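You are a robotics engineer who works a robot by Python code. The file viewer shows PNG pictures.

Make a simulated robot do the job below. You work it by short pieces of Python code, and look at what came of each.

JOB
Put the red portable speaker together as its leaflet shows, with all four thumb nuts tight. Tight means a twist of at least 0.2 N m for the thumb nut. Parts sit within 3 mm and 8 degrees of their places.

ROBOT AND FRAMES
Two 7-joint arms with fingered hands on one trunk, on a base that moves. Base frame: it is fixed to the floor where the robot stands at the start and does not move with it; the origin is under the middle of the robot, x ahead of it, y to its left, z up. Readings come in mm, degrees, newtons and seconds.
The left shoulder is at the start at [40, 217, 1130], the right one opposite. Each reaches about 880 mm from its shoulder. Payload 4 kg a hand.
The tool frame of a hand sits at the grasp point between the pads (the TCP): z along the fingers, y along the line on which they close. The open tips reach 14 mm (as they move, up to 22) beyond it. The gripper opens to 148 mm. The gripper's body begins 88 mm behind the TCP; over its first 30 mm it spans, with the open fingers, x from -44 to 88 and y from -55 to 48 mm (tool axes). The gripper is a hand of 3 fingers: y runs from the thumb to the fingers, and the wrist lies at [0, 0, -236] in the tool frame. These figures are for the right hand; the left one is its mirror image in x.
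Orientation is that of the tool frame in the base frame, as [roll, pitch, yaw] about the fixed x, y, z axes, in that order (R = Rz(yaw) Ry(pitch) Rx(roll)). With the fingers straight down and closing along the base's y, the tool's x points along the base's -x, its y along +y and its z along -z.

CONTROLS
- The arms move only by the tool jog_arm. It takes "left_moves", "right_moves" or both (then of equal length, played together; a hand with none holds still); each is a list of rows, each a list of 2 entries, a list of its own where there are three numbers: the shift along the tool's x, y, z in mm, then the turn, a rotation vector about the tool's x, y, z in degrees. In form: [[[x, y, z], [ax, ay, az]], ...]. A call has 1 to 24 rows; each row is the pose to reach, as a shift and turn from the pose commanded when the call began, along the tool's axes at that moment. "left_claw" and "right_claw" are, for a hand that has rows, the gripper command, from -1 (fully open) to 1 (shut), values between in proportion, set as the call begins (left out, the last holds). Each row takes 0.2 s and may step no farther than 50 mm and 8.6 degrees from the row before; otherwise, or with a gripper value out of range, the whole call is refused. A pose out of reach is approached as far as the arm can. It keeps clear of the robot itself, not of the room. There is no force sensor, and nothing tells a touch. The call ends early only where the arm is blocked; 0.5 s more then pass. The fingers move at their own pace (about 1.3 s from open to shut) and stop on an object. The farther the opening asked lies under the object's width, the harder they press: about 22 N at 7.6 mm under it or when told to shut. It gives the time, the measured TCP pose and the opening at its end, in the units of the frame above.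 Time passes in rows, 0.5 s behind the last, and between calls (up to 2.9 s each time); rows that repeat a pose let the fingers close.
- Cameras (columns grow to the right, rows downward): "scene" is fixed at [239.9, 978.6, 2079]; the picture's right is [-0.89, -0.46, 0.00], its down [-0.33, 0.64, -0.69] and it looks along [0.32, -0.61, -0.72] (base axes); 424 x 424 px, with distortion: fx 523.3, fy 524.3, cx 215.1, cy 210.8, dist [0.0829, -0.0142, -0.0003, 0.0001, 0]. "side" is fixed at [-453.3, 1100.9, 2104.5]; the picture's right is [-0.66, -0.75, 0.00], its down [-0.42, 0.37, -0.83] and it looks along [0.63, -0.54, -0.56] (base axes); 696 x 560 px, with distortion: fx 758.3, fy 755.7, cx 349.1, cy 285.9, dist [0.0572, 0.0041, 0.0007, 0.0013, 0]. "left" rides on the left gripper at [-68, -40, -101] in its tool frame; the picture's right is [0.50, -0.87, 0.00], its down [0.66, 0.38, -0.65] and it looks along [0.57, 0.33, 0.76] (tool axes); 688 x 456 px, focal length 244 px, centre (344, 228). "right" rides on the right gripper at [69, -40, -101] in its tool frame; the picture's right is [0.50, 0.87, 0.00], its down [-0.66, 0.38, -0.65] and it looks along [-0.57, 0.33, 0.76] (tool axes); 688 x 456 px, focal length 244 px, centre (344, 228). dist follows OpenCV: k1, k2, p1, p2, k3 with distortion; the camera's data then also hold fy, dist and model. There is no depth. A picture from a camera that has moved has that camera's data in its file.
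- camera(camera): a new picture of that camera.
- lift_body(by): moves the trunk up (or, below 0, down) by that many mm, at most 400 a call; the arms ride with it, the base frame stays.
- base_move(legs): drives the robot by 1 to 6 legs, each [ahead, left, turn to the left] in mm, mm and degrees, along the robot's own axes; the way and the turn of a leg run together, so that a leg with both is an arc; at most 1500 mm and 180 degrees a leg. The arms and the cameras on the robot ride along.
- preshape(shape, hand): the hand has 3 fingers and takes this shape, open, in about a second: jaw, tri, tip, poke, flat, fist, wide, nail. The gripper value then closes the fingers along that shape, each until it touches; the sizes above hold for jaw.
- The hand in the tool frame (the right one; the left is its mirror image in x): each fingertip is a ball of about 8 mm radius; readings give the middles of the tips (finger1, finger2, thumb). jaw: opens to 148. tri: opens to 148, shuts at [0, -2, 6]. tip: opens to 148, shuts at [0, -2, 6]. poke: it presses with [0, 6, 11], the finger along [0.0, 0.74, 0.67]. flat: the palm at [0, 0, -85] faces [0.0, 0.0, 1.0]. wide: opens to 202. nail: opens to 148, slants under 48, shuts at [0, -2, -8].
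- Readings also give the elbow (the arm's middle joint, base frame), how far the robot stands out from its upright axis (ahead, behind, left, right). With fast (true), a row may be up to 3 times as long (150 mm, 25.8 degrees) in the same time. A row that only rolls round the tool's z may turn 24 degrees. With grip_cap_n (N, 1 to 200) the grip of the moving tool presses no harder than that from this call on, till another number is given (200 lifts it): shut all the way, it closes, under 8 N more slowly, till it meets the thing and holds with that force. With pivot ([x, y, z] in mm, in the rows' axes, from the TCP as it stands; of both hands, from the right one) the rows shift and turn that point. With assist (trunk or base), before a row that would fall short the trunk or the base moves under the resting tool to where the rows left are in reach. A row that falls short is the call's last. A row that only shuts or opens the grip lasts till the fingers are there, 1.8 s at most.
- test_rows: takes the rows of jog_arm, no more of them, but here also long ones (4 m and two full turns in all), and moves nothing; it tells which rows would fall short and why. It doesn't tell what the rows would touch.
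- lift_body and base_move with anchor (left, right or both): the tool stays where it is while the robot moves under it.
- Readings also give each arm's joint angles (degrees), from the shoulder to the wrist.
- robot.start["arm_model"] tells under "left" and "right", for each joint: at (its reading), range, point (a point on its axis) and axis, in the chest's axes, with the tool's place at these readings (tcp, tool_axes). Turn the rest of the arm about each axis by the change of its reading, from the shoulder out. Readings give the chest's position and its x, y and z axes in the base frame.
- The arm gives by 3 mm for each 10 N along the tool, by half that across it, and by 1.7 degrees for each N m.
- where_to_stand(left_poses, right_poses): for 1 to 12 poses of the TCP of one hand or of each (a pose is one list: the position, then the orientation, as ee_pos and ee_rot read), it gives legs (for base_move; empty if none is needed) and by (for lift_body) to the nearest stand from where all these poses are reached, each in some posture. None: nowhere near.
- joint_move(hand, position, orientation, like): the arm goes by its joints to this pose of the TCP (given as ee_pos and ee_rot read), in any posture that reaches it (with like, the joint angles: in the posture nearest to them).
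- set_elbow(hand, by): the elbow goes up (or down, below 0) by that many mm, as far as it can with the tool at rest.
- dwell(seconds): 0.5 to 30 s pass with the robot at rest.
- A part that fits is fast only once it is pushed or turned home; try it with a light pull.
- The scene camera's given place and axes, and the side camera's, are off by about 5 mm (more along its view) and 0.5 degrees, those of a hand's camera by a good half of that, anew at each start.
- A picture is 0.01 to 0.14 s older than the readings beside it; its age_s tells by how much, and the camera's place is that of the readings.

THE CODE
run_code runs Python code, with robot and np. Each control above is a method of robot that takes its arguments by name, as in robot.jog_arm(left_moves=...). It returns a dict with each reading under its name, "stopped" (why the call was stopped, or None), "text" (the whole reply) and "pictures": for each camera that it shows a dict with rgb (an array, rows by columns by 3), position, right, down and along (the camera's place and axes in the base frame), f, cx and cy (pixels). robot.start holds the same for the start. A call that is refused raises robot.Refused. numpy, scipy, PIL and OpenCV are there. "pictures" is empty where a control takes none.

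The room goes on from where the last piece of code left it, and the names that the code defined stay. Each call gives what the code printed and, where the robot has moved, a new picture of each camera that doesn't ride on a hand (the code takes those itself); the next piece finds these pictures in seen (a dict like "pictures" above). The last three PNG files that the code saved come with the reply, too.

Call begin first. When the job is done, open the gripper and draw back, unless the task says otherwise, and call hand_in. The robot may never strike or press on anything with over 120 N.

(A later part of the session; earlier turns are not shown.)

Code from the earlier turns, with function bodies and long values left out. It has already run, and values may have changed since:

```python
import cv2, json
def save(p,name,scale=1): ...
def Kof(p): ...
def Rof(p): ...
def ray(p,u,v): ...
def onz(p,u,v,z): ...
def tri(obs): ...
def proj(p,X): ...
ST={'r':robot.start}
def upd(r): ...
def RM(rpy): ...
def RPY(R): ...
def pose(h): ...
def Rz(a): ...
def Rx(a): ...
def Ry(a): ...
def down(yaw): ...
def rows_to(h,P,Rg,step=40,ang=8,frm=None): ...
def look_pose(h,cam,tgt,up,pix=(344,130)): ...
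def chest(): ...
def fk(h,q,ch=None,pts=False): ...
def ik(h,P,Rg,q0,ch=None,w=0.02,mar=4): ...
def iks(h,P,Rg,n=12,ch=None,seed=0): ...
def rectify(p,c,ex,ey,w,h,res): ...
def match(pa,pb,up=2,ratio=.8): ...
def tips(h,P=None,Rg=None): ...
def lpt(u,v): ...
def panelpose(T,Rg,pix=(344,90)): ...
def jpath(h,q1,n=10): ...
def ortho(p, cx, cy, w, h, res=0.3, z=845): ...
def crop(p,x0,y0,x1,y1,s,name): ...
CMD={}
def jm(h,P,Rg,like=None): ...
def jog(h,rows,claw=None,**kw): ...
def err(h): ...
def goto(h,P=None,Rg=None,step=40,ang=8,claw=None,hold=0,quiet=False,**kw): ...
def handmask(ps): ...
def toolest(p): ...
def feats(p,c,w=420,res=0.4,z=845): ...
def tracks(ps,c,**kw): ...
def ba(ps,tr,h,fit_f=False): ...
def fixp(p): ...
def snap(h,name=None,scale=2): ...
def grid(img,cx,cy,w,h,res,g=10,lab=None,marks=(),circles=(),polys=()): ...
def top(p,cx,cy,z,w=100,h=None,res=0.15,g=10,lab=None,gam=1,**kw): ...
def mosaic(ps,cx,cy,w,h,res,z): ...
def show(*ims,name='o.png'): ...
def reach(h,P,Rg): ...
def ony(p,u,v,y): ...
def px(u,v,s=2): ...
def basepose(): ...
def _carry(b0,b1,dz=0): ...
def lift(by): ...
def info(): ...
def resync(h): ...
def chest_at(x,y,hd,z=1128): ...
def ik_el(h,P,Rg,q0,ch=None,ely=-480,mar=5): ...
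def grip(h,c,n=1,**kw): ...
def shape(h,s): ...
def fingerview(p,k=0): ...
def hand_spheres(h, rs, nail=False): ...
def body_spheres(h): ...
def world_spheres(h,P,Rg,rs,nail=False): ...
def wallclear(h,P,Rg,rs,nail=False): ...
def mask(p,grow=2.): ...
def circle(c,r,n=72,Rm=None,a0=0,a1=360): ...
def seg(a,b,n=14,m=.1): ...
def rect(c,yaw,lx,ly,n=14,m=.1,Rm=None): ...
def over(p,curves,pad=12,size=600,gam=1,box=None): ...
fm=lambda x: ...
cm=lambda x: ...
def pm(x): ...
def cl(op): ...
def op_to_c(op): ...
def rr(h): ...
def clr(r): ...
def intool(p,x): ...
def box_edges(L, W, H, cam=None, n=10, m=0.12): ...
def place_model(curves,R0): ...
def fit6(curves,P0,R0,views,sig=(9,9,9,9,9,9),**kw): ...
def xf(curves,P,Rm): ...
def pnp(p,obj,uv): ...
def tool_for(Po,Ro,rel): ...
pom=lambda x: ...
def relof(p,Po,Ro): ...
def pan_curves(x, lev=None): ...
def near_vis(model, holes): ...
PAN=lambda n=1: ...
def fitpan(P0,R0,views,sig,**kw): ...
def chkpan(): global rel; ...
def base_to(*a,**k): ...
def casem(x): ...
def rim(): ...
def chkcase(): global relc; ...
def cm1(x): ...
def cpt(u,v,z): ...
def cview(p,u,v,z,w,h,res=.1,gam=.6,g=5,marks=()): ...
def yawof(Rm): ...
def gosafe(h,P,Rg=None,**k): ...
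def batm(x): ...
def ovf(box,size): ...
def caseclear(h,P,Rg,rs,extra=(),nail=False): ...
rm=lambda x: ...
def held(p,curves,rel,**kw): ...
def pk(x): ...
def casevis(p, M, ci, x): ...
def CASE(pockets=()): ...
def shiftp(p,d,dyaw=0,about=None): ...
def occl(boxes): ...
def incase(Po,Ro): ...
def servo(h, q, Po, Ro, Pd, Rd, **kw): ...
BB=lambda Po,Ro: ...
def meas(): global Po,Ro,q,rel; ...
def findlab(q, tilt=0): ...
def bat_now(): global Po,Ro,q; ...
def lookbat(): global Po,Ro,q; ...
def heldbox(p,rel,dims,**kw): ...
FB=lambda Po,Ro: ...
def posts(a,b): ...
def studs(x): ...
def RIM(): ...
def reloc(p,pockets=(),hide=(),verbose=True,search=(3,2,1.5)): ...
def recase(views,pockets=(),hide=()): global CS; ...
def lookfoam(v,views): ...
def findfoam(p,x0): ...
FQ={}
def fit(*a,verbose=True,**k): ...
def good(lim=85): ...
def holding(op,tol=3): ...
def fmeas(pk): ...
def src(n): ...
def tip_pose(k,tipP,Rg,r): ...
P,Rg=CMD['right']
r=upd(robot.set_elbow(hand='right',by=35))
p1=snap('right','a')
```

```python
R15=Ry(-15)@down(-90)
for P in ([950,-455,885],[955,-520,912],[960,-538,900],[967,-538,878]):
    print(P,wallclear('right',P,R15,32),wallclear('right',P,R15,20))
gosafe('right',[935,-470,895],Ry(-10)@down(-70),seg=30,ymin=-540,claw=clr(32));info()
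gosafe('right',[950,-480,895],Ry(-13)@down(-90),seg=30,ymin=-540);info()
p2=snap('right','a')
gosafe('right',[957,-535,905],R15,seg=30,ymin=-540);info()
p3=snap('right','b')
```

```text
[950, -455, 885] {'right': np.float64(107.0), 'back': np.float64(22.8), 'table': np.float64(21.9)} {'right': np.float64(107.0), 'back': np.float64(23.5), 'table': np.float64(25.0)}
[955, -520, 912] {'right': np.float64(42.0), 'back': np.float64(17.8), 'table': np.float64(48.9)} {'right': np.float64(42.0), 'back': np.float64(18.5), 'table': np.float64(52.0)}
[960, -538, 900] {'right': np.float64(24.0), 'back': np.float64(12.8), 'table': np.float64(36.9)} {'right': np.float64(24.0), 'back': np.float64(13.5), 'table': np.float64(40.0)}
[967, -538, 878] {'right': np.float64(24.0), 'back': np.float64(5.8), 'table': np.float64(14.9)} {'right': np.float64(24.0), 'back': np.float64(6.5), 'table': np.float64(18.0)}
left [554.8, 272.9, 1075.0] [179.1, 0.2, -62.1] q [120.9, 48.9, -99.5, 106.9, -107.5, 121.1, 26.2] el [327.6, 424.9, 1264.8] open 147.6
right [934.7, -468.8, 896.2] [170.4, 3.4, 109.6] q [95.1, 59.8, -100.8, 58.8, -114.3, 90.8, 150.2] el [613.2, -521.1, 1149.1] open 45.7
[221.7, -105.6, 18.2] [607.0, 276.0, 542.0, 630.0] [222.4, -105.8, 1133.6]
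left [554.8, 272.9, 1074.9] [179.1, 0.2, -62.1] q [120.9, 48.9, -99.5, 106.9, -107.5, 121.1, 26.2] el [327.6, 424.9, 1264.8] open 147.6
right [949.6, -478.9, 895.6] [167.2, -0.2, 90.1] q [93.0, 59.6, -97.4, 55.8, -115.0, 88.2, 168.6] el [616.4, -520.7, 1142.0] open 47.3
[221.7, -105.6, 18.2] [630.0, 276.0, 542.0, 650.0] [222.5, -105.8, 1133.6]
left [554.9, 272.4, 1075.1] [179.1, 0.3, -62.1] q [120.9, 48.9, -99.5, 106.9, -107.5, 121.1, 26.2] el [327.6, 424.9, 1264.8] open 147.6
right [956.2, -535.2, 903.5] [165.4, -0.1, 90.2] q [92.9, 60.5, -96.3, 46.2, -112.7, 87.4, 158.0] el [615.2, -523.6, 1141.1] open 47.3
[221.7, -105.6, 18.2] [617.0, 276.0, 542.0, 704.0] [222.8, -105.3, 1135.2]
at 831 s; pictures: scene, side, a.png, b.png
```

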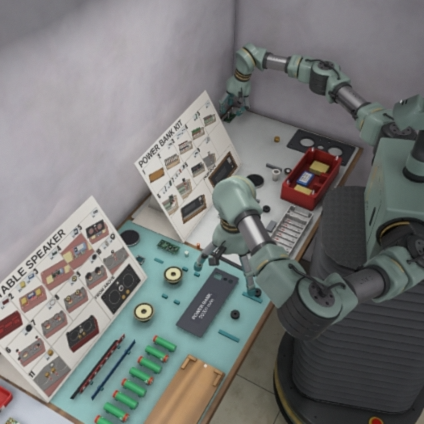

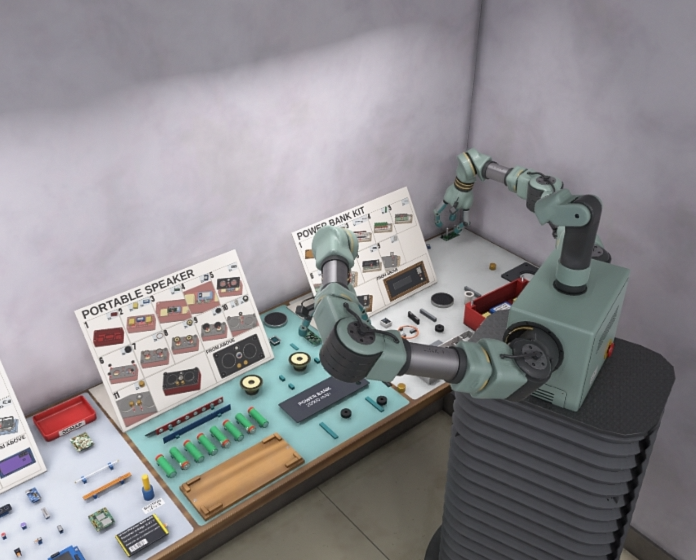

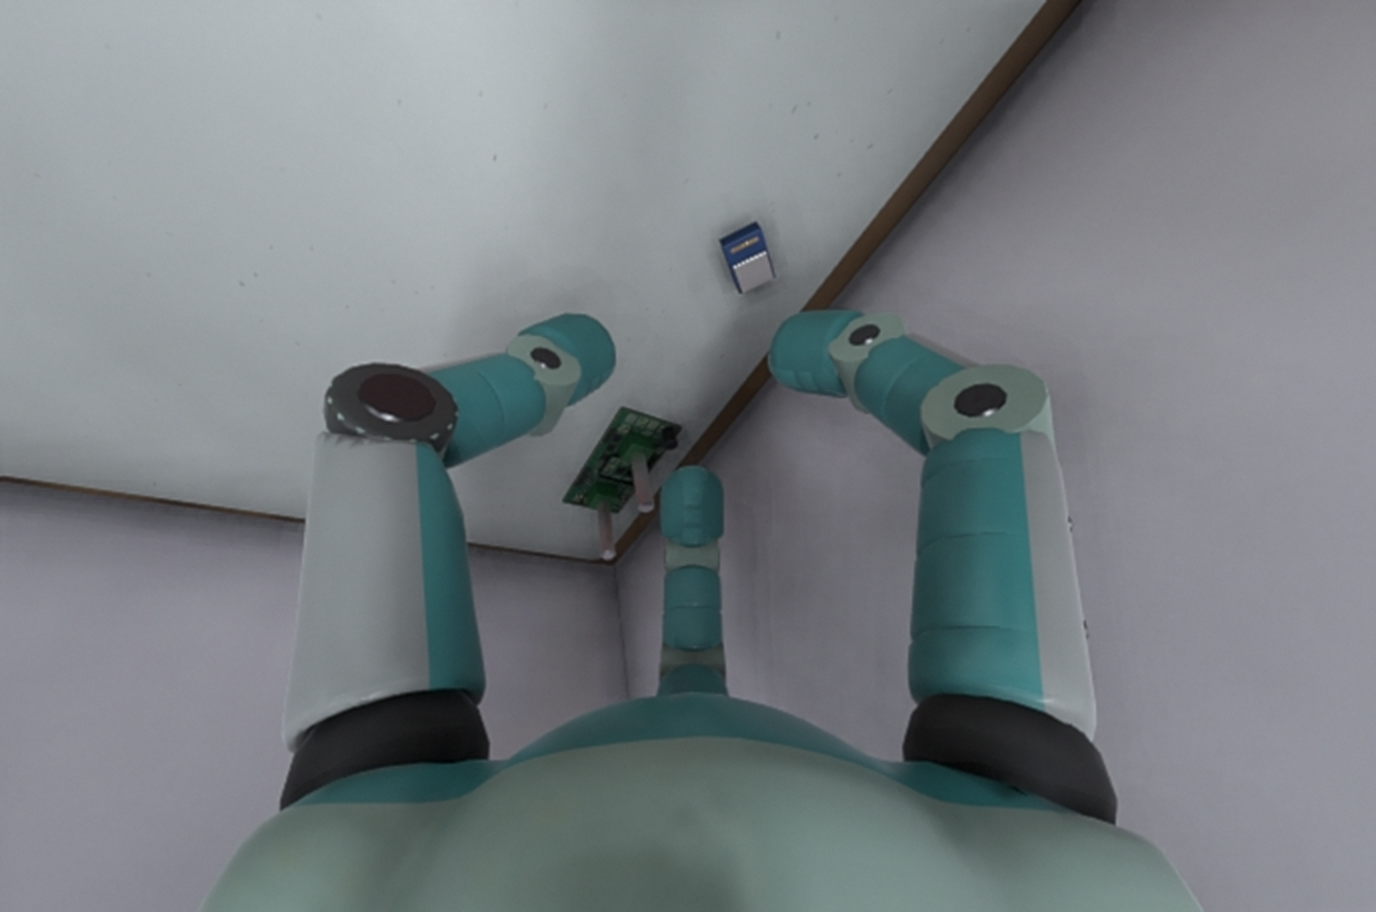

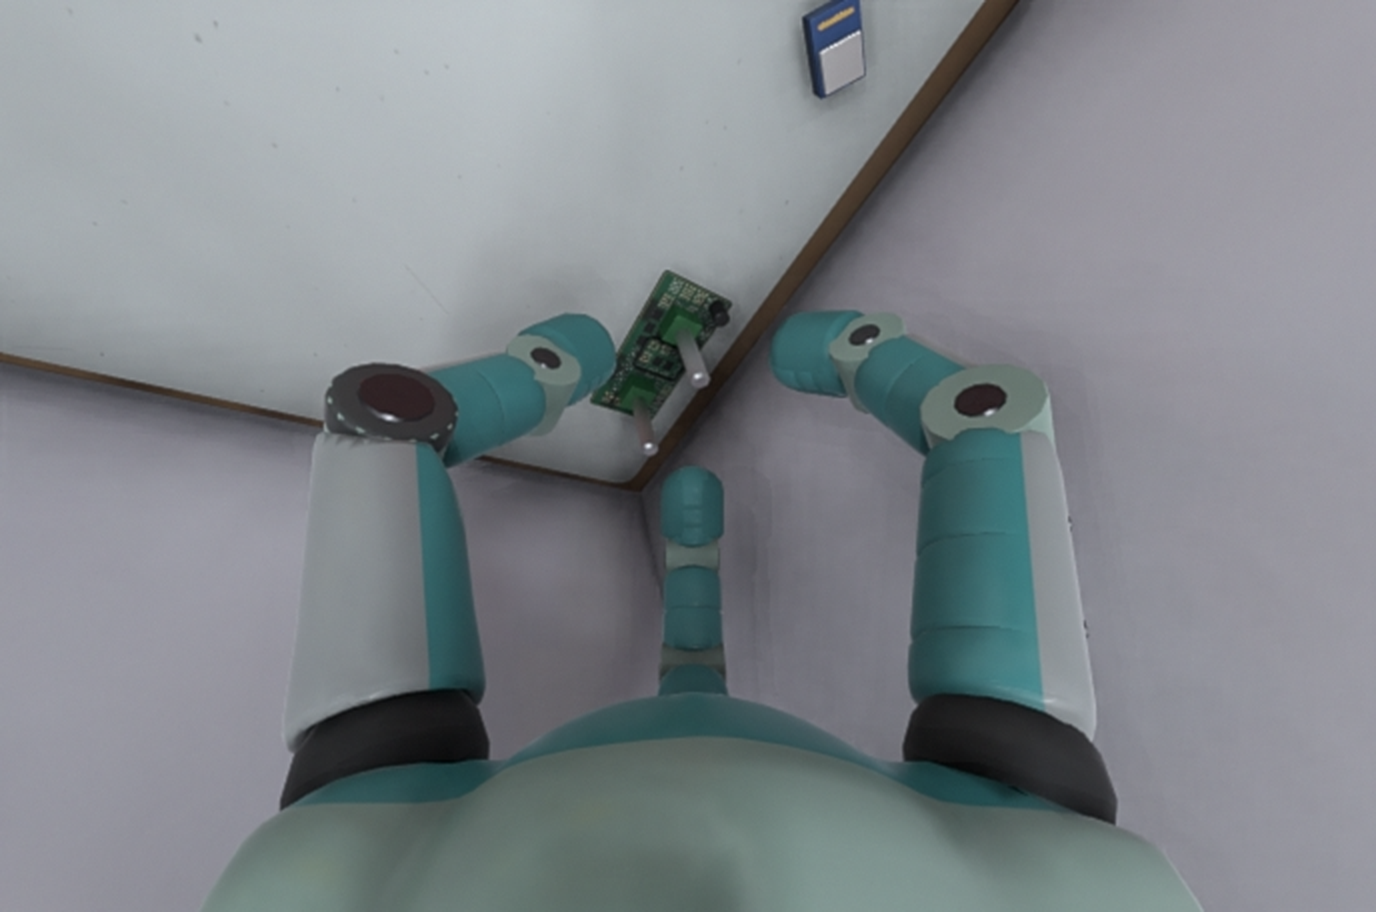

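```python
show(over(p1,[np.zeros((1,3))+5000],box=(240,235,35),size=600,gam=.6),over(p2,[np.zeros((1,3))+5000],box=(312,240,45),size=600,gam=.6),over(p3,[np.zeros((1,3))+5000],box=(330,180,50),size=600,gam=.6),name='a.png')
print('sh1',tri([(p1,*px(467,511)),(p2,*px(645,508)),(p3,*px(700,380))]))
print('sh2',tri([(p2,*px(608,555)),(p3,*px(649,449))]))
for p,pts in ((p3,[(1020,0),(770,335),(640,490),(300,427)]),(p2,[(1082,0),(615,563),(0,483)]),(p1,[(950,443),(430,500)])):
    print([onz(p,*px(*a),840).round(1).tolist() for a in pts])
show(top(p3,967,-555,843.5,w=90,h=60,res=.1,gam=.6,g=5,lab=10),top(p2,967,-450,845,w=50,h=60,res=.1,gam=.6,g=5,lab=10),name='b.png')
```

```text
sh1 (array([ 968. , -537.2,  878.4]), [0.24, 0.44, 0.64])
sh2 (array([ 967.5, -571.3,  878.1]), [0.26, 0.26])
[[1008.5, -414.2, 840.0], [1009.2, -529.3, 840.0], [1002.4, -634.1, 840.0], [859.3, -635.1, 840.0]]
[[1008.4, -353.5, 840.0], [1001.9, -632.2, 840.0], [769.4, -631.8, 840.0]]
[[1009.6, -340.6, 840.0], [1003.8, -587.9, 840.0]]
at 831 s; pictures: a.png, b.png
```

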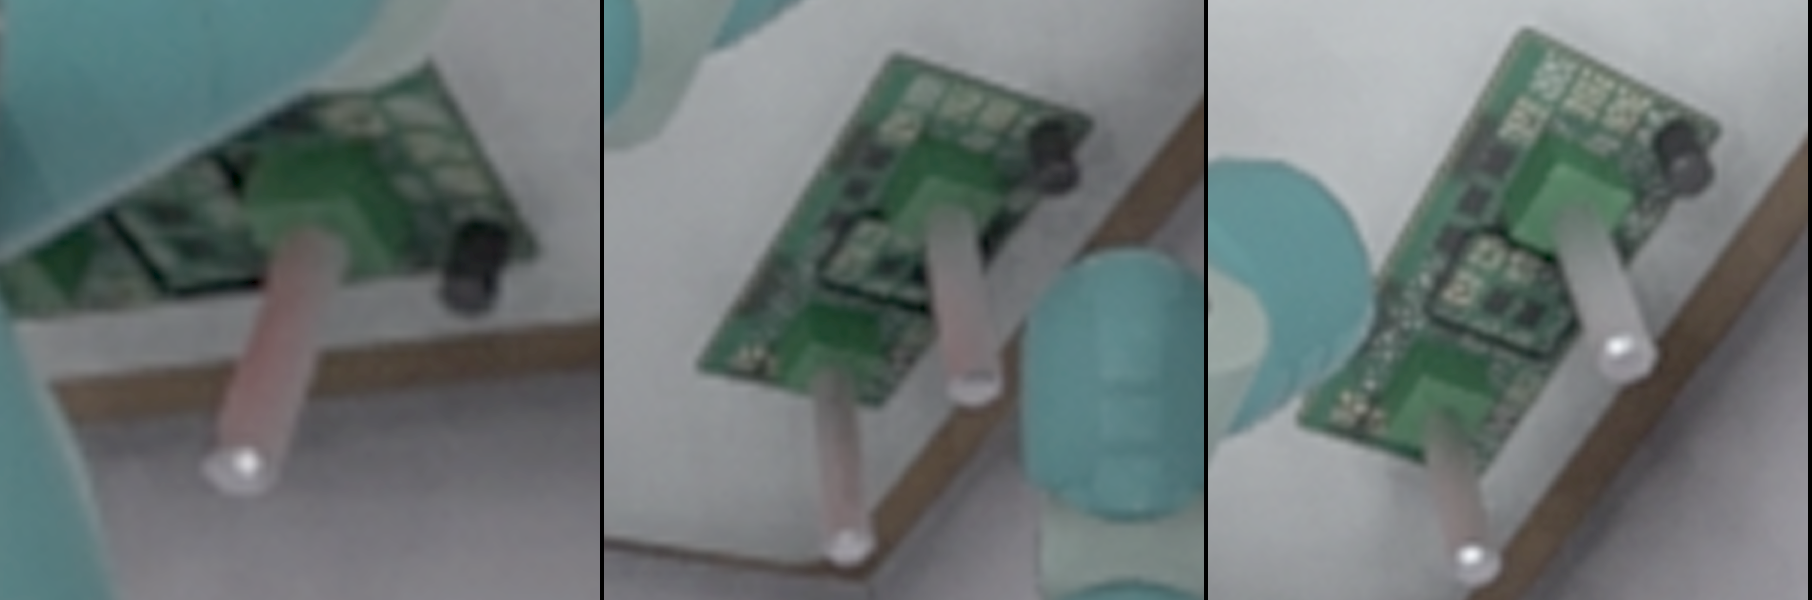

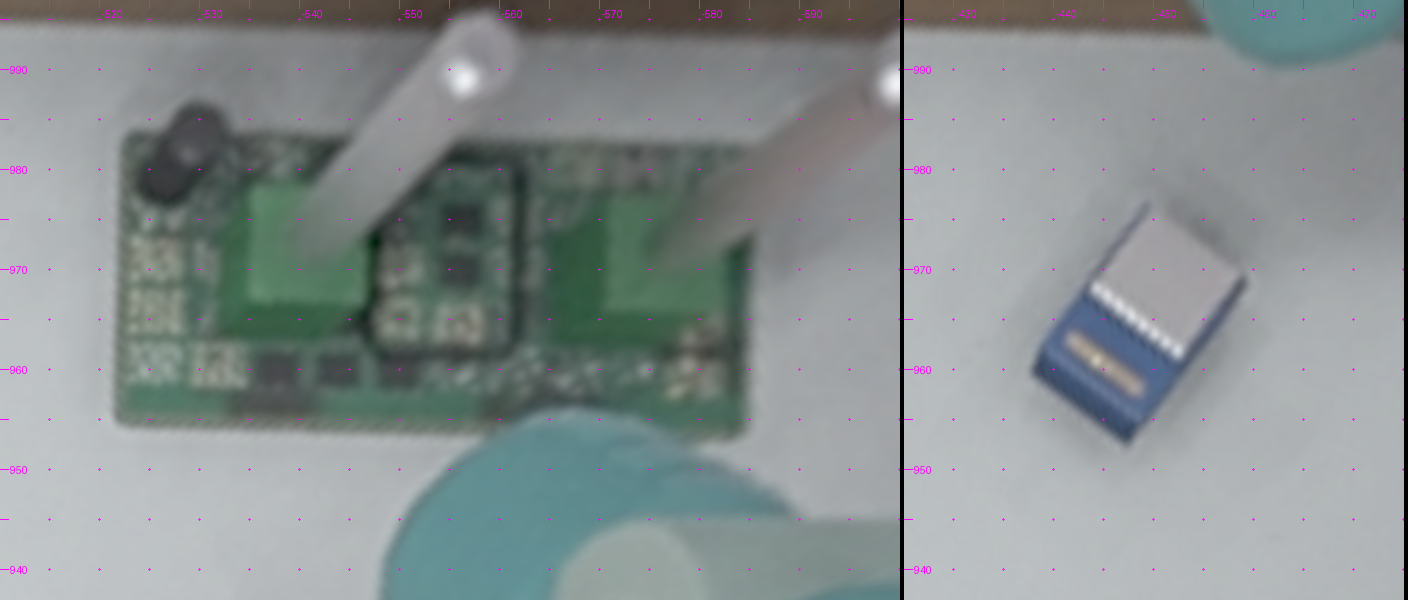

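```python
R10=Ry(-10)@down(-90)
print(wallclear('right',[967,-537.2,878],R10,18),reach('right',[967,-537.2,878],R10))
gosafe('right',[965,-537.2,897],R10,seg=30,ymin=-540,claw=clr(19));grip('right',clr(19));info();print(rr('right'))
p4=snap('right')
S1=np.array([968,-537.2,878.4]);S2=np.array([967.5,-571.3,878.1])
show(over(p4,[circle(S1,3,16),circle(S2,3,16),circle(S1-[0,0,26],3,16)],box=(344,190,70),size=900,gam=.6))
```

```text
{'right': np.float64(24.8), 'back': np.float64(-2.3), 'table': np.float64(20.0)} True
left [554.9, 273.0, 1074.9] [179.1, 0.2, -62.1] q [120.9, 48.9, -99.5, 106.9, -107.5, 121.1, 26.2] el [327.6, 424.9, 1264.8] open 147.6
right [964.2, -538.5, 896.5] [169.9, 0.0, 90.3] q [91.5, 50.1, -97.8, 23.5, -109.9, 93.5, 143.0] el [649.8, -469.6, 1136.6] open 20.3
[221.7, -105.6, 18.2] [622.0, 276.0, 542.0, 701.0] [222.4, -105.1, 1134.4]
(array([19.8, 19.8, 19. ]), array([5.9, 5.5, 5.9]))
at 833 s; pictures: scene, side, o.png
```

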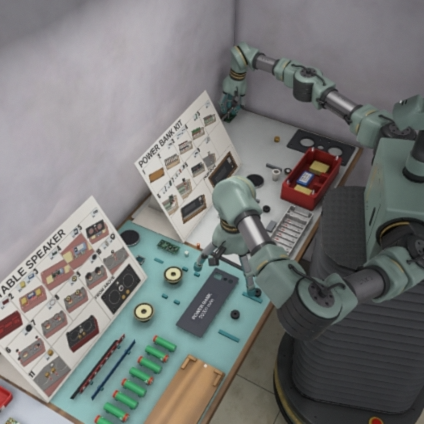

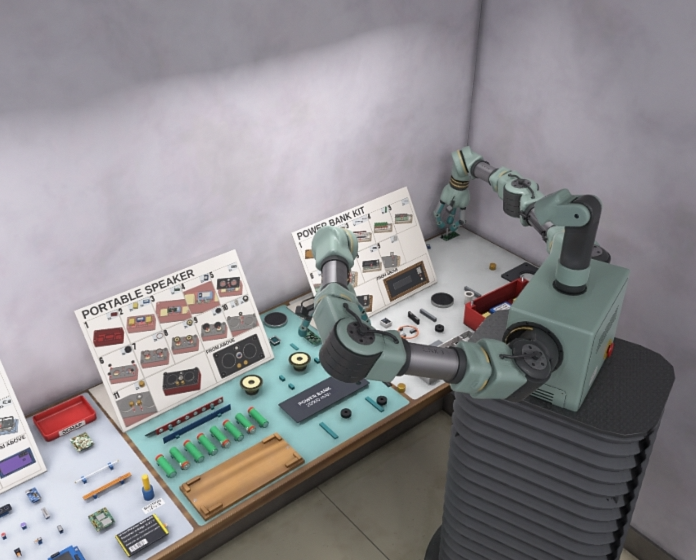

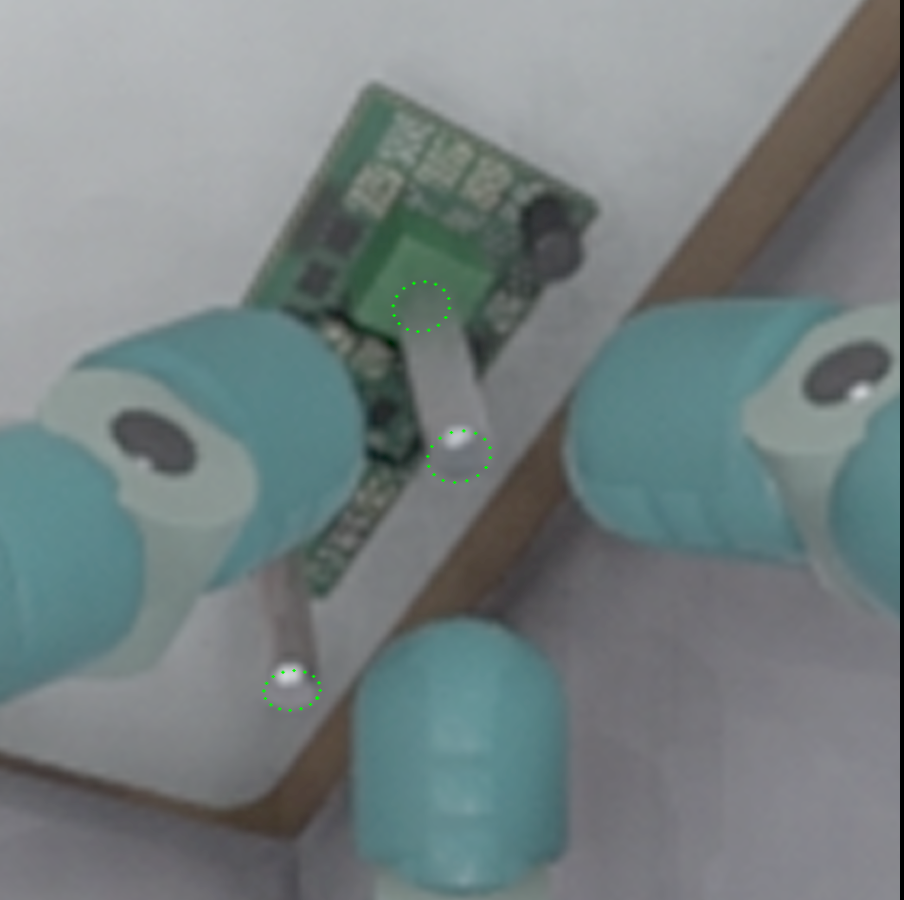

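```python
R12=Ry(-12.5)@down(-90)
Pg=np.array([968.2,-537.2,872])-R12@[0,0,6]
print(Pg,wallclear('right',Pg,R12,17))
goto('right',Pg+[0,0,15],R12,claw=clr(17))
goto('right',Pg,step=6);print(err('right'))
p5=snap('right')
grip('right',1,2,grip_cap_n=12);print(rr('right'),ST['r']['right_opening'],err('right'))
p6=snap('right')
show(*[over(p,[circle(S1,3,16),circle(S2,3,16),circle(S1-[0,0,26],3,16)],box=(344,190,70),size=800,gam=.6) for p in (p5,p6)])
```

```text
[ 966.9 -537.2  877.9] {'right': np.float64(24.8), 'back': np.float64(2.2), 'table': np.float64(19.3)}
(array([-0.3,  0.9, -0.5]), array([0.2, 0.5, 0.2]))
(array([9.2, 9.7, 6.9]), array([6.1, 6. , 6.2])) 0.0 (array([-0.4,  0.9, -0.6]), array([0.1, 0.5, 0.2]))
at 837 s; pictures: scene, side, o.png
```

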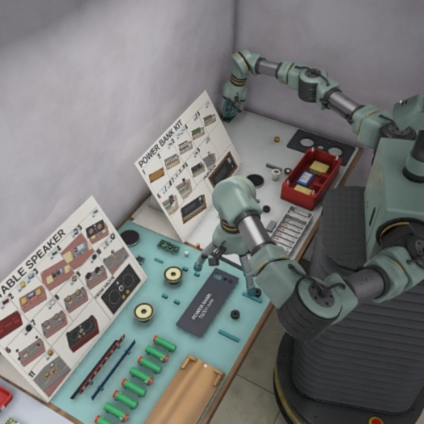

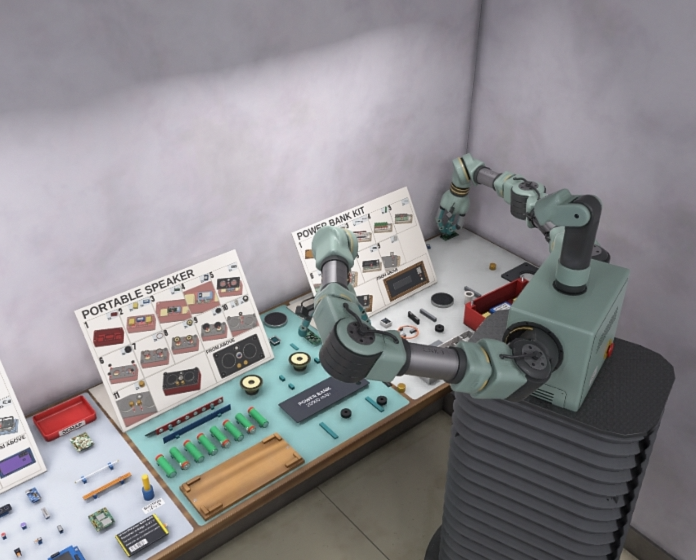

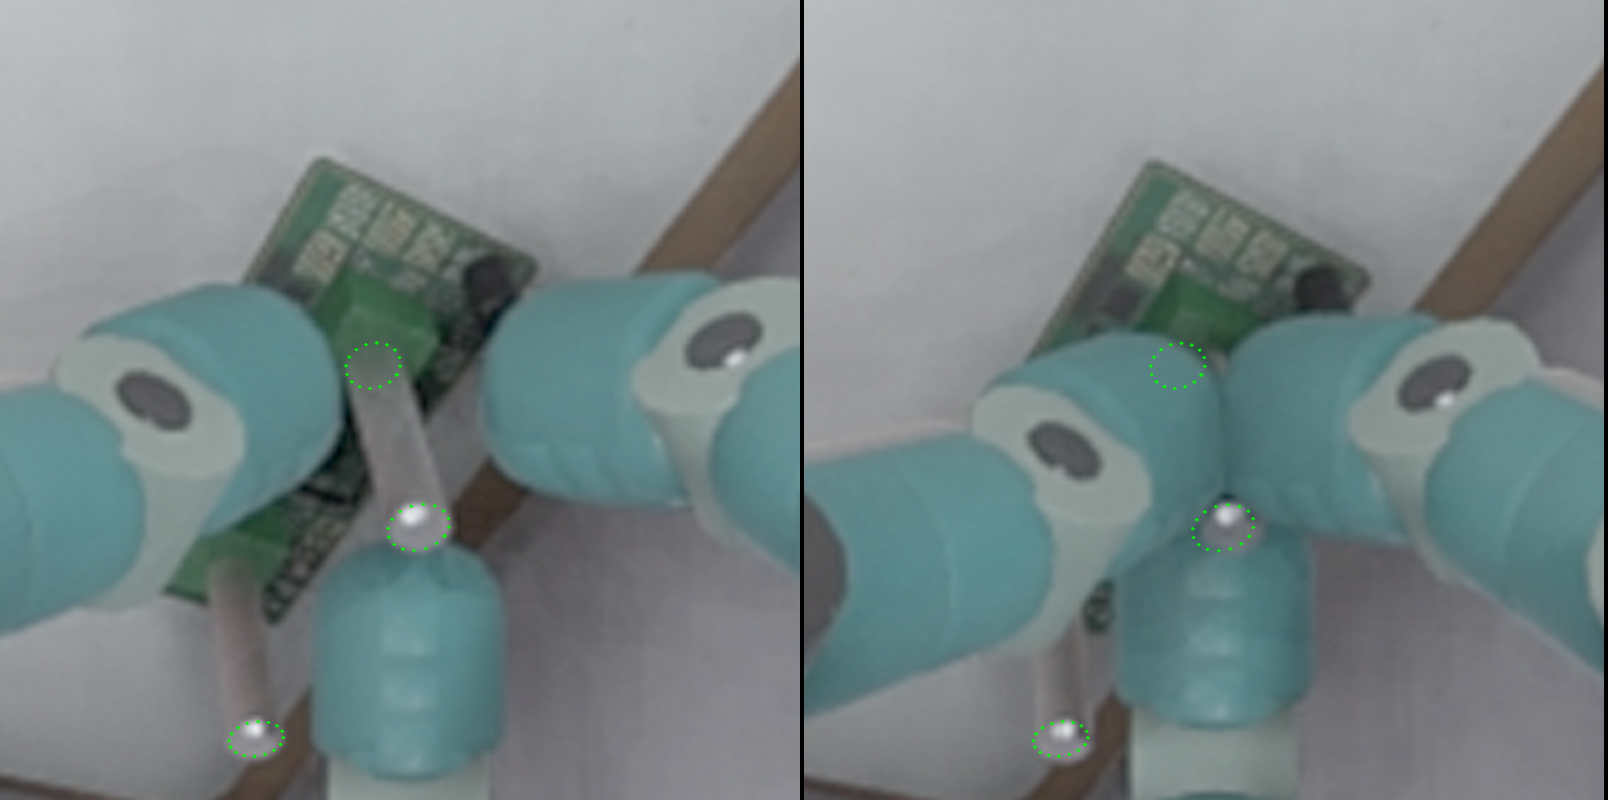

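```python
def shaft_sil(c0,c1,cam,r=3,n=8):
    ax=(c1-c0)/np.linalg.norm(c1-c0);d=cam-c0;d=d-ax*(d@ax);s=np.cross(ax,d);s/=np.linalg.norm(s)
    return [seg(c0+k*r*s,c1+k*r*s,n,.05) for k in(1,-1)]
def ampm(x):
    # x: cx,cy,ztop,yaw,L,W,H(shaft),du
    c=rect([0,0,0],0,x[5],x[4],16,.06)+[circle([x[7],s*17,x[6]],3,14) for s in(1,-1)]
    return xf(c,np.array(x[:3]),Rz(x[3]))
xa=fit(ampm,[968.5,-553.5,843.3,-1,63,29.5,35,0],[p2,p3,p4,p5],sig=[5,5,2,5,3,3,3,2],search=(3,2,1.5))
show(*[over(p,ampm(xa),size=600,gam=.6) for p in (p3,p4,p5)],name='a.png')
goto('right',CMD['right'][0]+[0,0,6],step=3)
p7=snap('right');print(rr('right'))
show(*[over(p,ampm(xa),box=(344,190,70),size=800,gam=.6) for p in (p6,p7)])
```

```text
fit [969.12, -554.66, 841.13, -1.83, 64.53, 30.42, 36.51, -0.67] n [88, 79, 64, 51] med 0.28 in 94%
(array([9.2, 8.6, 6.9]), array([6.1, 6.2, 6.2]))
at 838 s; pictures: scene, side, a.png, o.png
```

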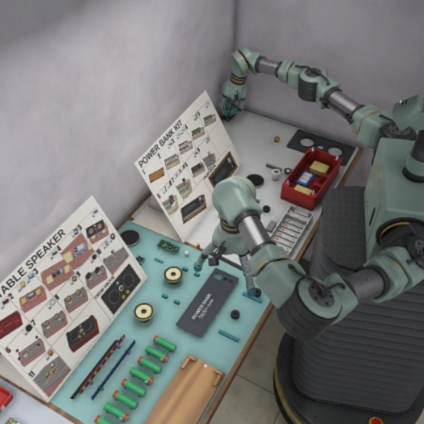

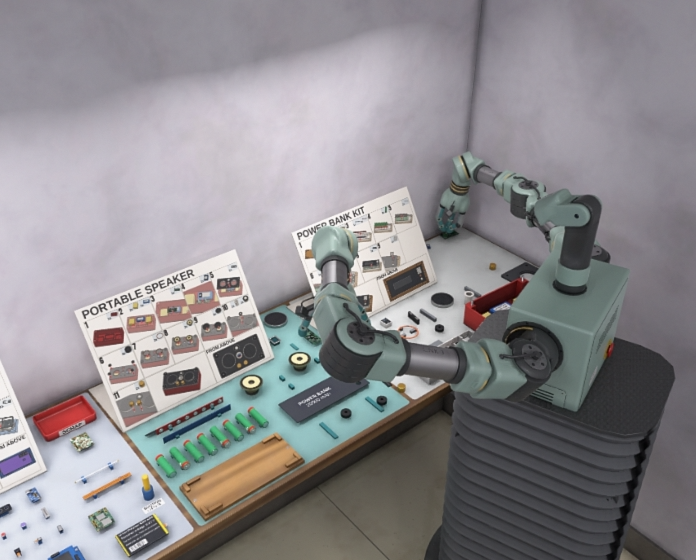

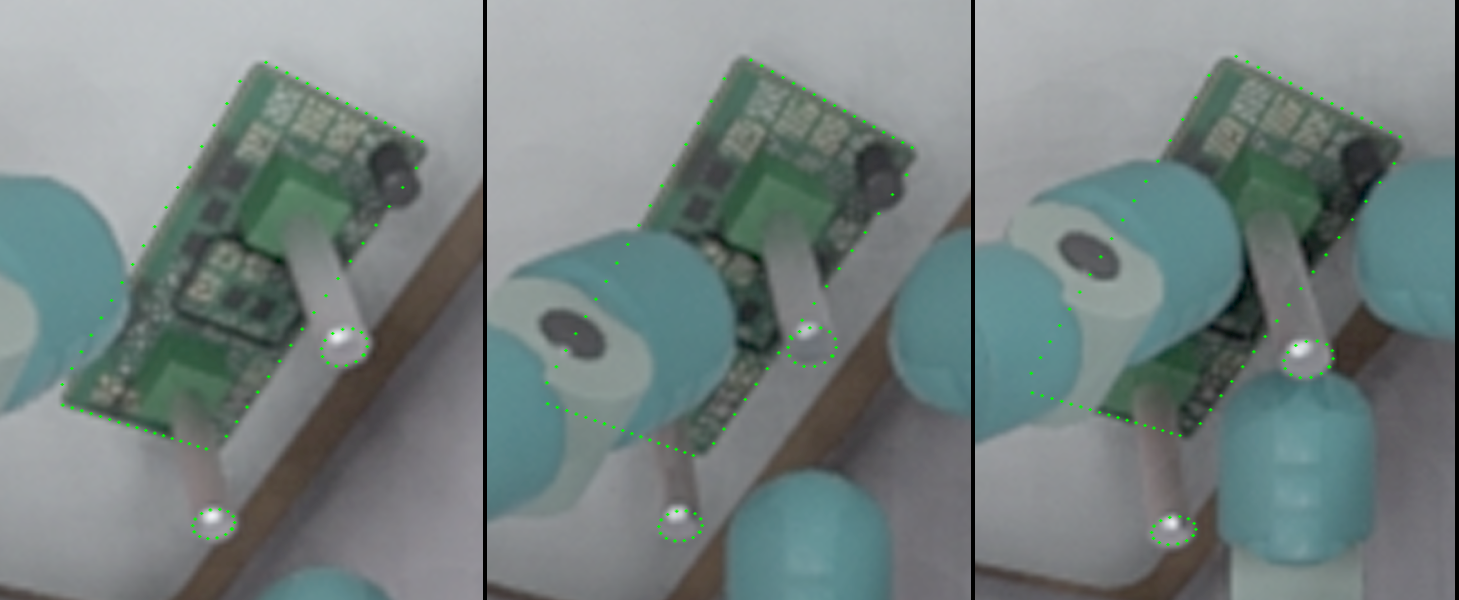

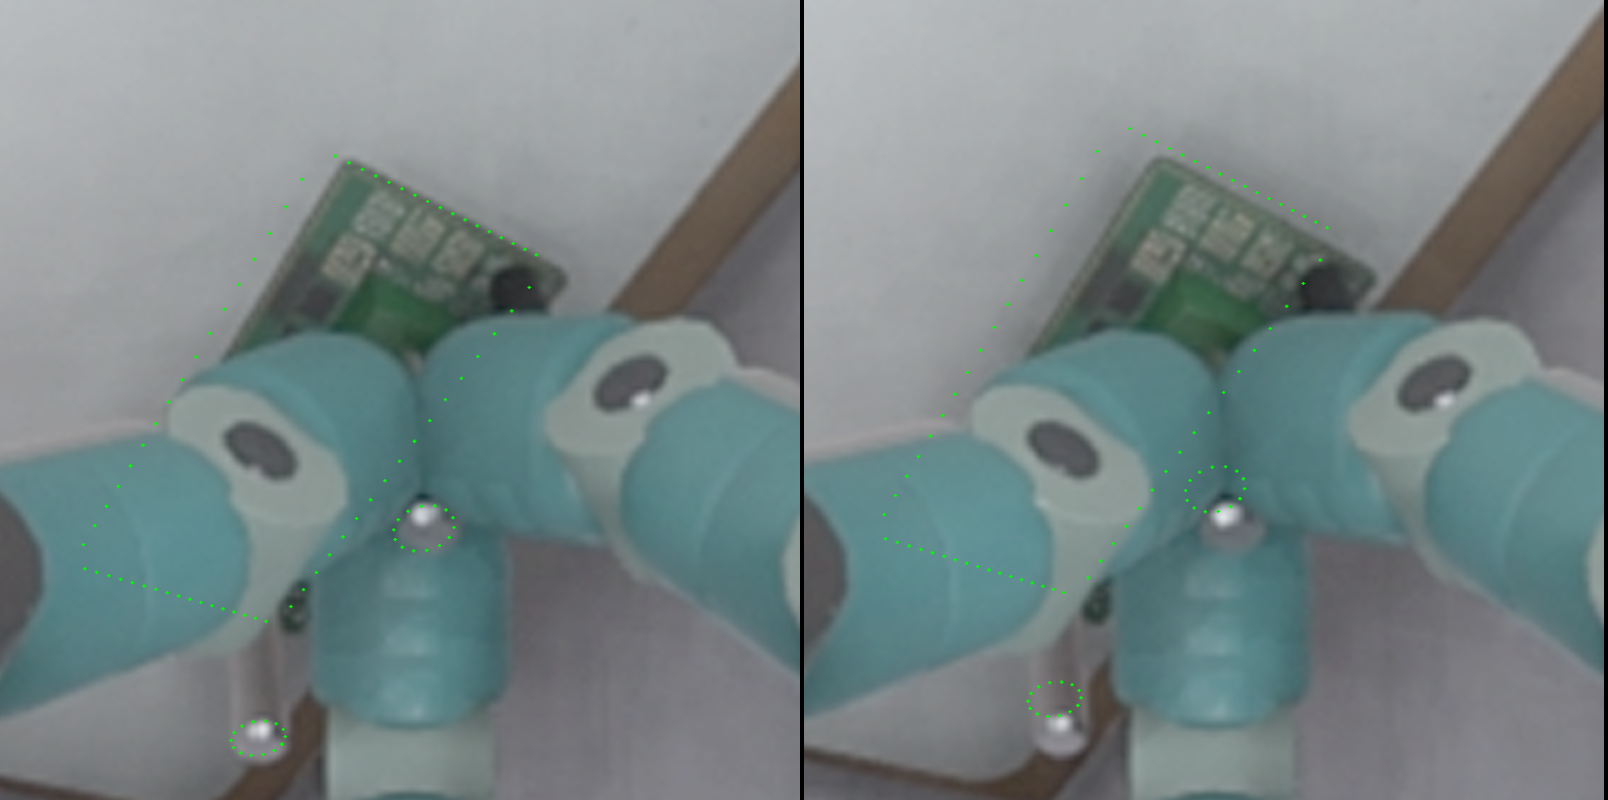

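```python
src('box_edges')
gosafe('right',[935,-500,890],seg=20,step=10,ymin=-540);print(ST['r']['right_elbow'])
p8=snap('right');print(rr('right'))
def ampm(x,cam=np.array([-50,70,150.])):
    c=box_edges(x[5],x[4],1.6,cam,14,.08)+[circle([x[7],s*17,x[6]],3,14) for s in(1,-1)]
    return xf(c,np.array(x[:3]),Rz(x[3]))
print(np.round(ampm(xa)[0][[0,-1]],1))
```

```text
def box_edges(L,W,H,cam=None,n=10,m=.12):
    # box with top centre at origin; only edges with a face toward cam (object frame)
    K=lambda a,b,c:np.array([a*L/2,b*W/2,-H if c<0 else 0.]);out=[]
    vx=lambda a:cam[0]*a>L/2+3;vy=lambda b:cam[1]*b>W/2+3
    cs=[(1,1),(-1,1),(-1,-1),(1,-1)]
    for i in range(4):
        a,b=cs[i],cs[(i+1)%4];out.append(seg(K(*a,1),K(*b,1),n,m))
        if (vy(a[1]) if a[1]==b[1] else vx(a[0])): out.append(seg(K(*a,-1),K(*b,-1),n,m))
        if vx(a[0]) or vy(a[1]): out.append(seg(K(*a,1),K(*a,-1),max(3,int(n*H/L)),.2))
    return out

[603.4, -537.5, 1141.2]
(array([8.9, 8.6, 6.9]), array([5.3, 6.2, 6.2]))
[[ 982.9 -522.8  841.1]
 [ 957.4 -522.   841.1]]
at 841 s; pictures: scene, side
```

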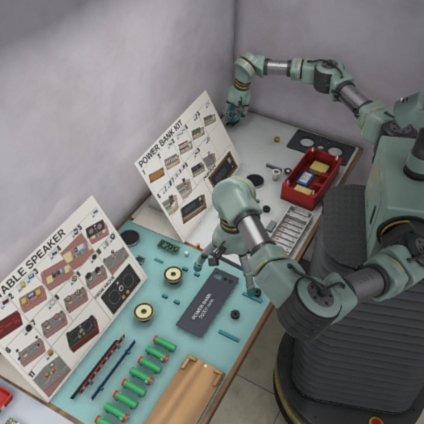

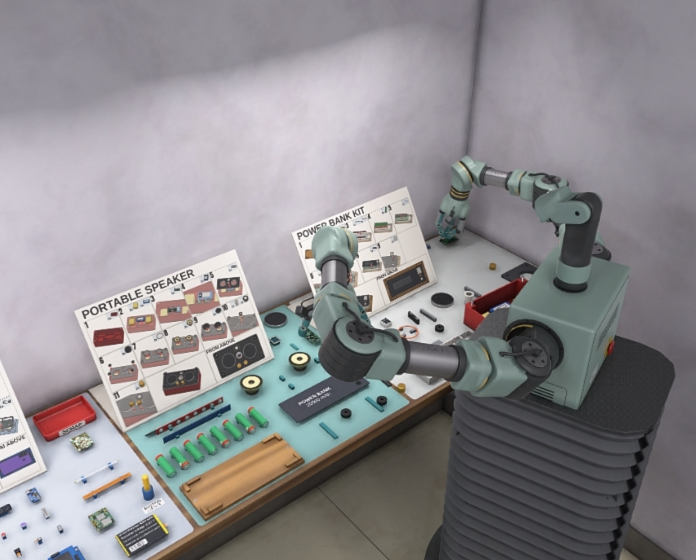

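```python
def AMP(cam,L=64,W=30,H=35,du=0):
    c=[];cs=[(1,1),(-1,1),(-1,-1),(1,-1)]
    for i in range(4):
        a,b=cs[i],cs[(i+1)%4]
        f=(cam[1]*a[1]>L/2) if a[1]==b[1] else (cam[0]*a[0]>W/2);z=-1.6 if f else 0
        c.append(seg([a[0]*W/2,a[1]*L/2,z],[b[0]*W/2,b[1]*L/2,z],24 if a[1]==b[1] else 40,.07))
    for s in(1,-1):
        c.append(circle([du,s*17,H],3,14))
        c+=shaft_sil(np.array([du,s*17,12.]),np.array([du,s*17,H-1.]),cam)
    return c
xa=fit(lambda x:xf(AMP(np.array([-55,70,150.]),*x[4:]),np.array(x[:3]),Rz(x[3])),[968.5,-554,843,-1.8,64,30,35,0],[p3,p4,p5],sig=[5,5,2,5,3,3,3,2],search=(3,2,1.5))
def tealmask(p,gr=3):
    im=cv2.GaussianBlur(p['rgb'],(3,3),0).astype(int);r,g,b=im[...,0],im[...,1],im[...,2]
    m=((b-r>14)&(g-r>18)&(g-b<14)).astype(np.uint8);m=cv2.morphologyEx(m,cv2.MORPH_OPEN,np.ones((3,3)))
    m=cv2.morphologyEx(m,cv2.MORPH_CLOSE,np.ones((5,5)))
    m0=mask(dict((k,v) for k,v in p.items() if k!='mask'),-2.)
    m=cv2.dilate(np.maximum(m,m0),np.ones((gr,gr)));p['mask']=m;return m
def heldamp(p,rel,search=(4,2,1.5),**kw):
    tealmask(p);P,Rt=p['T'];Po,Ro=P+Rt@rel[0],Rt@rel[1];E=AMP(Ro.T@(p['position']-Po),*xa[4:])
    Po,Ro=fit6(E,Po,Ro,[p],search=search,**kw);return Po,Ro,relof(p,Po,Ro),E
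rel=relof(p6,xa[:3]+[3,0,0],Rz(xa[3])@Ry(-5));ims=[]
for p in (p6,p7,p8):
    Po,Ro,rel,E=heldamp(p,rel,search=(6,3,2,1.5));print(rel[0],RPY(Ro))
    pp=dict(p);pp['rgb']=np.where(p['mask'][...,None]>0,p['rgb']//2,p['rgb'])
    ims.append(over(pp,xf(E,Po,Ro),size=650,gam=.6))
show(*ims)
```

```text
fit [968.16, -553.17, 844.37, -1.2, 62.56, 28.9, 35.2, -1.03] n [157, 129, 108] med 0.21 in 94%
fit [970.49, -552.38, 845.23, 0.46, 1.49, -0.33] n [71] med 0.09 in 96%
[-15.9  -3.1  32.4] [ 0.4 -3.5 -1.6]
fit [970.57, -552.14, 850.81, -1.81, -0.95, -1.32] n [70] med 0.08 in 97%
[-15.6  -3.3  32.3] [-1.3 -4.5 -2.7]
fit [938.1, -515.53, 857.33, 0.89, 0.56, -1.37] n [65] med 0.11 in 94%
[-15.6  -3.7  32.5] [-0.5 -3.9 -4.3]
at 841 s; pictures: o.png
```

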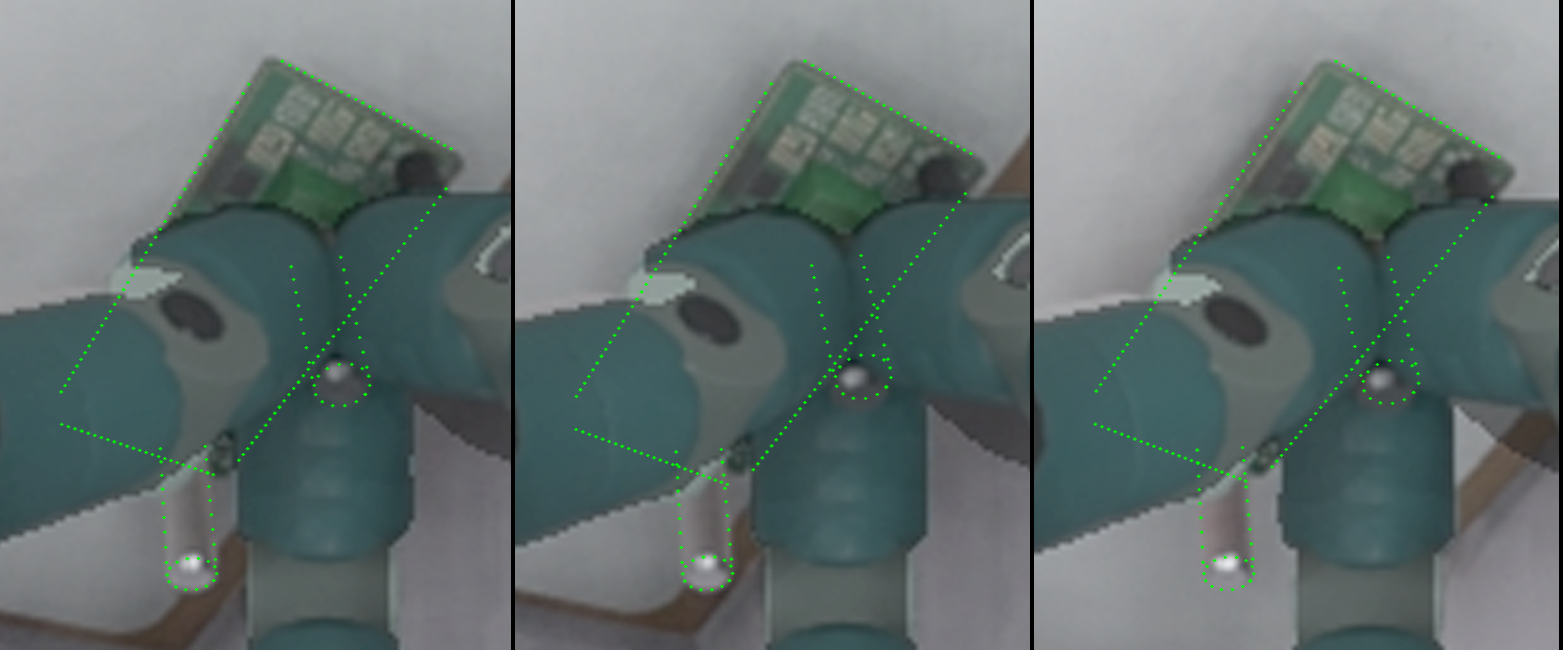

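```python
def chkamp(tol=2.5):
    global Po,Ro,rel,E,p
    p=snap('right');r0=rel[0].copy();Po,Ro,rel,E=heldamp(p,rel,verbose=False);print('amp',FQ['in'],rel[0],RPY(Ro),rr('right')[0])
    good(70)
    if np.linalg.norm(rel[0]-r0)>tol: raise RuntimeError('slipped')
Rk=Rz(40)@R12
gosafe('right',[925,-470,900],Rz(20)@R12,seg=20,step=15,ang=5,ymin=-543);print(ST['r']['right_elbow'])
gosafe('right',[895,-415,920],Rk,seg=25,step=15,ang=5,ymin=-543);print(ST['r']['right_elbow']);chkamp()
gosafe('right',[845,-375,960],Rk,seg=25,step=15,ang=5,ymin=-543);print(ST['r']['right_elbow']);chkamp()
info()
```

```text
[599.5, -541.2, 1148.0]
elbow near wall [597.1, -543.9, 1151.4]
Traceback (most recent call last):
  File "code129", line 9, in <module>
    gosafe('right',[895,-415,920],Rk,seg=25,step=15,ang=5,ymin=-543);print(ST['r']['right_elbow']);chkamp()
    ~~~~~~^^^^^^^^^^^^^^^^^^^^^^^^^^^^^^^^^^^^^^^^^^^^^^^^^^^^^^^^^^
  File "code64", line 12, in gosafe
    if not _gs(h,P,Rg,**k): raise RuntimeError('gosafe failed')
                            ^^^^^^^^^^^^^^^^^^^^^^^^^^^^^^^^^^^
RuntimeError: gosafe failed
at 845 s; pictures: scene, side
```

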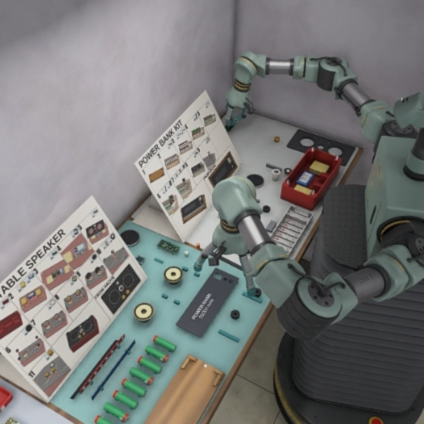

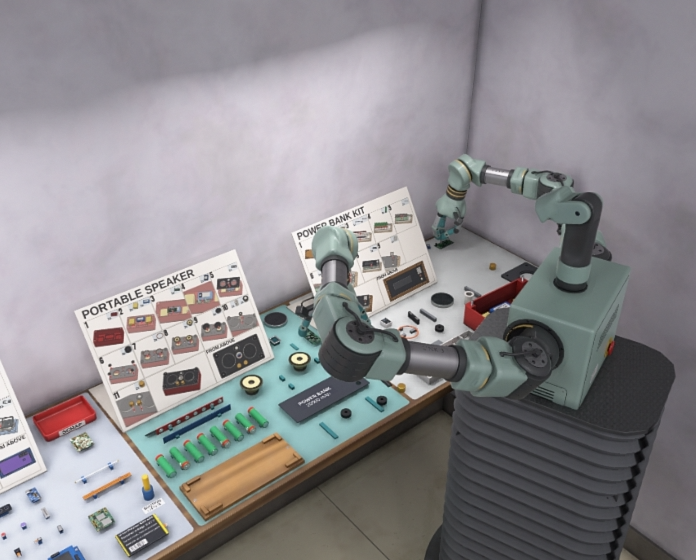

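```python
base_to(130,-55,18.2,False);chkamp();info()
```

```text
base [128.  -53.8  18.3] out [587.0, 276.0, 542.0, 613.0] err [ 4.5  0.2 -0.2] [ 2.8 -1.   0. ]
amp 87.0 [-15.6  -0.8  31.9] [-2.4 -4.4 19.8] [5.4 6.9 3.4]
Traceback (most recent call last):
  File "code130", line 2, in <module>
    base_to(130,-55,18.2,False);chkamp();info()
                                ~~~~~~^^
  File "code129", line 6, in chkamp
    if np.linalg.norm(rel[0]-r0)>tol: raise RuntimeError('slipped')
                                      ^^^^^^^^^^^^^^^^^^^^^^^^^^^^^
RuntimeError: slipped
at 848 s; pictures: scene, side
```

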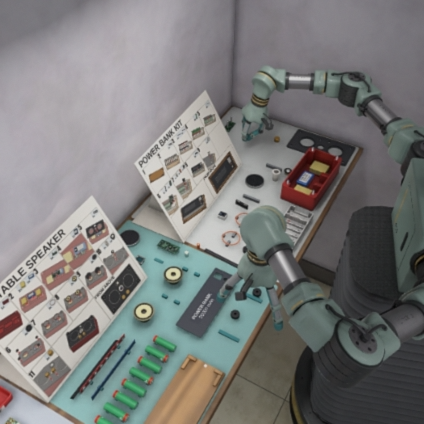

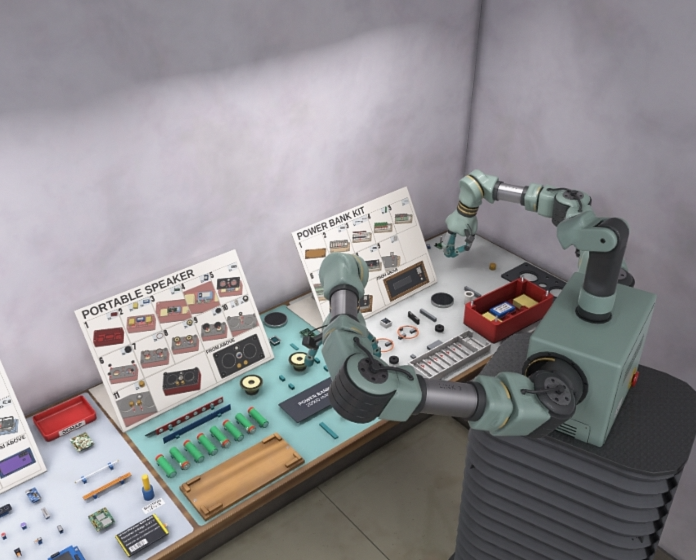

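```python
info();print(ST['r']['right_fingertips'])
show(over(p8,[np.zeros((1,3))+5000],box=(344,190,70),size=800,gam=.6),over(p,xf(E,Po,Ro),box=(344,190,70),size=800,gam=.6))
```

```text
left [465.7, 324.0, 1076.2] [179.1, 0.2, -62.1] q [120.1, 48.9, -99.5, 107.1, -107.7, 120.4, 26.7] el [237.5, 478.7, 1268.3] open 147.6
right [825.0, -401.0, 906.7] [167.7, -0.1, 116.5] q [94.0, 64.7, -96.8, 67.0, -112.2, 89.5, 147.2] el [503.3, -494.0, 1152.2] open 0.0
[127.9, -53.8, 18.3] [587.0, 276.0, 542.0, 613.0] [130.8, -53.6, 1139.5]
[[3.9, 3.8, 4.5], [-6.8, 0.9, 5.0], [0.2, -3.4, 4.3]]
at 848 s; pictures: o.png
```

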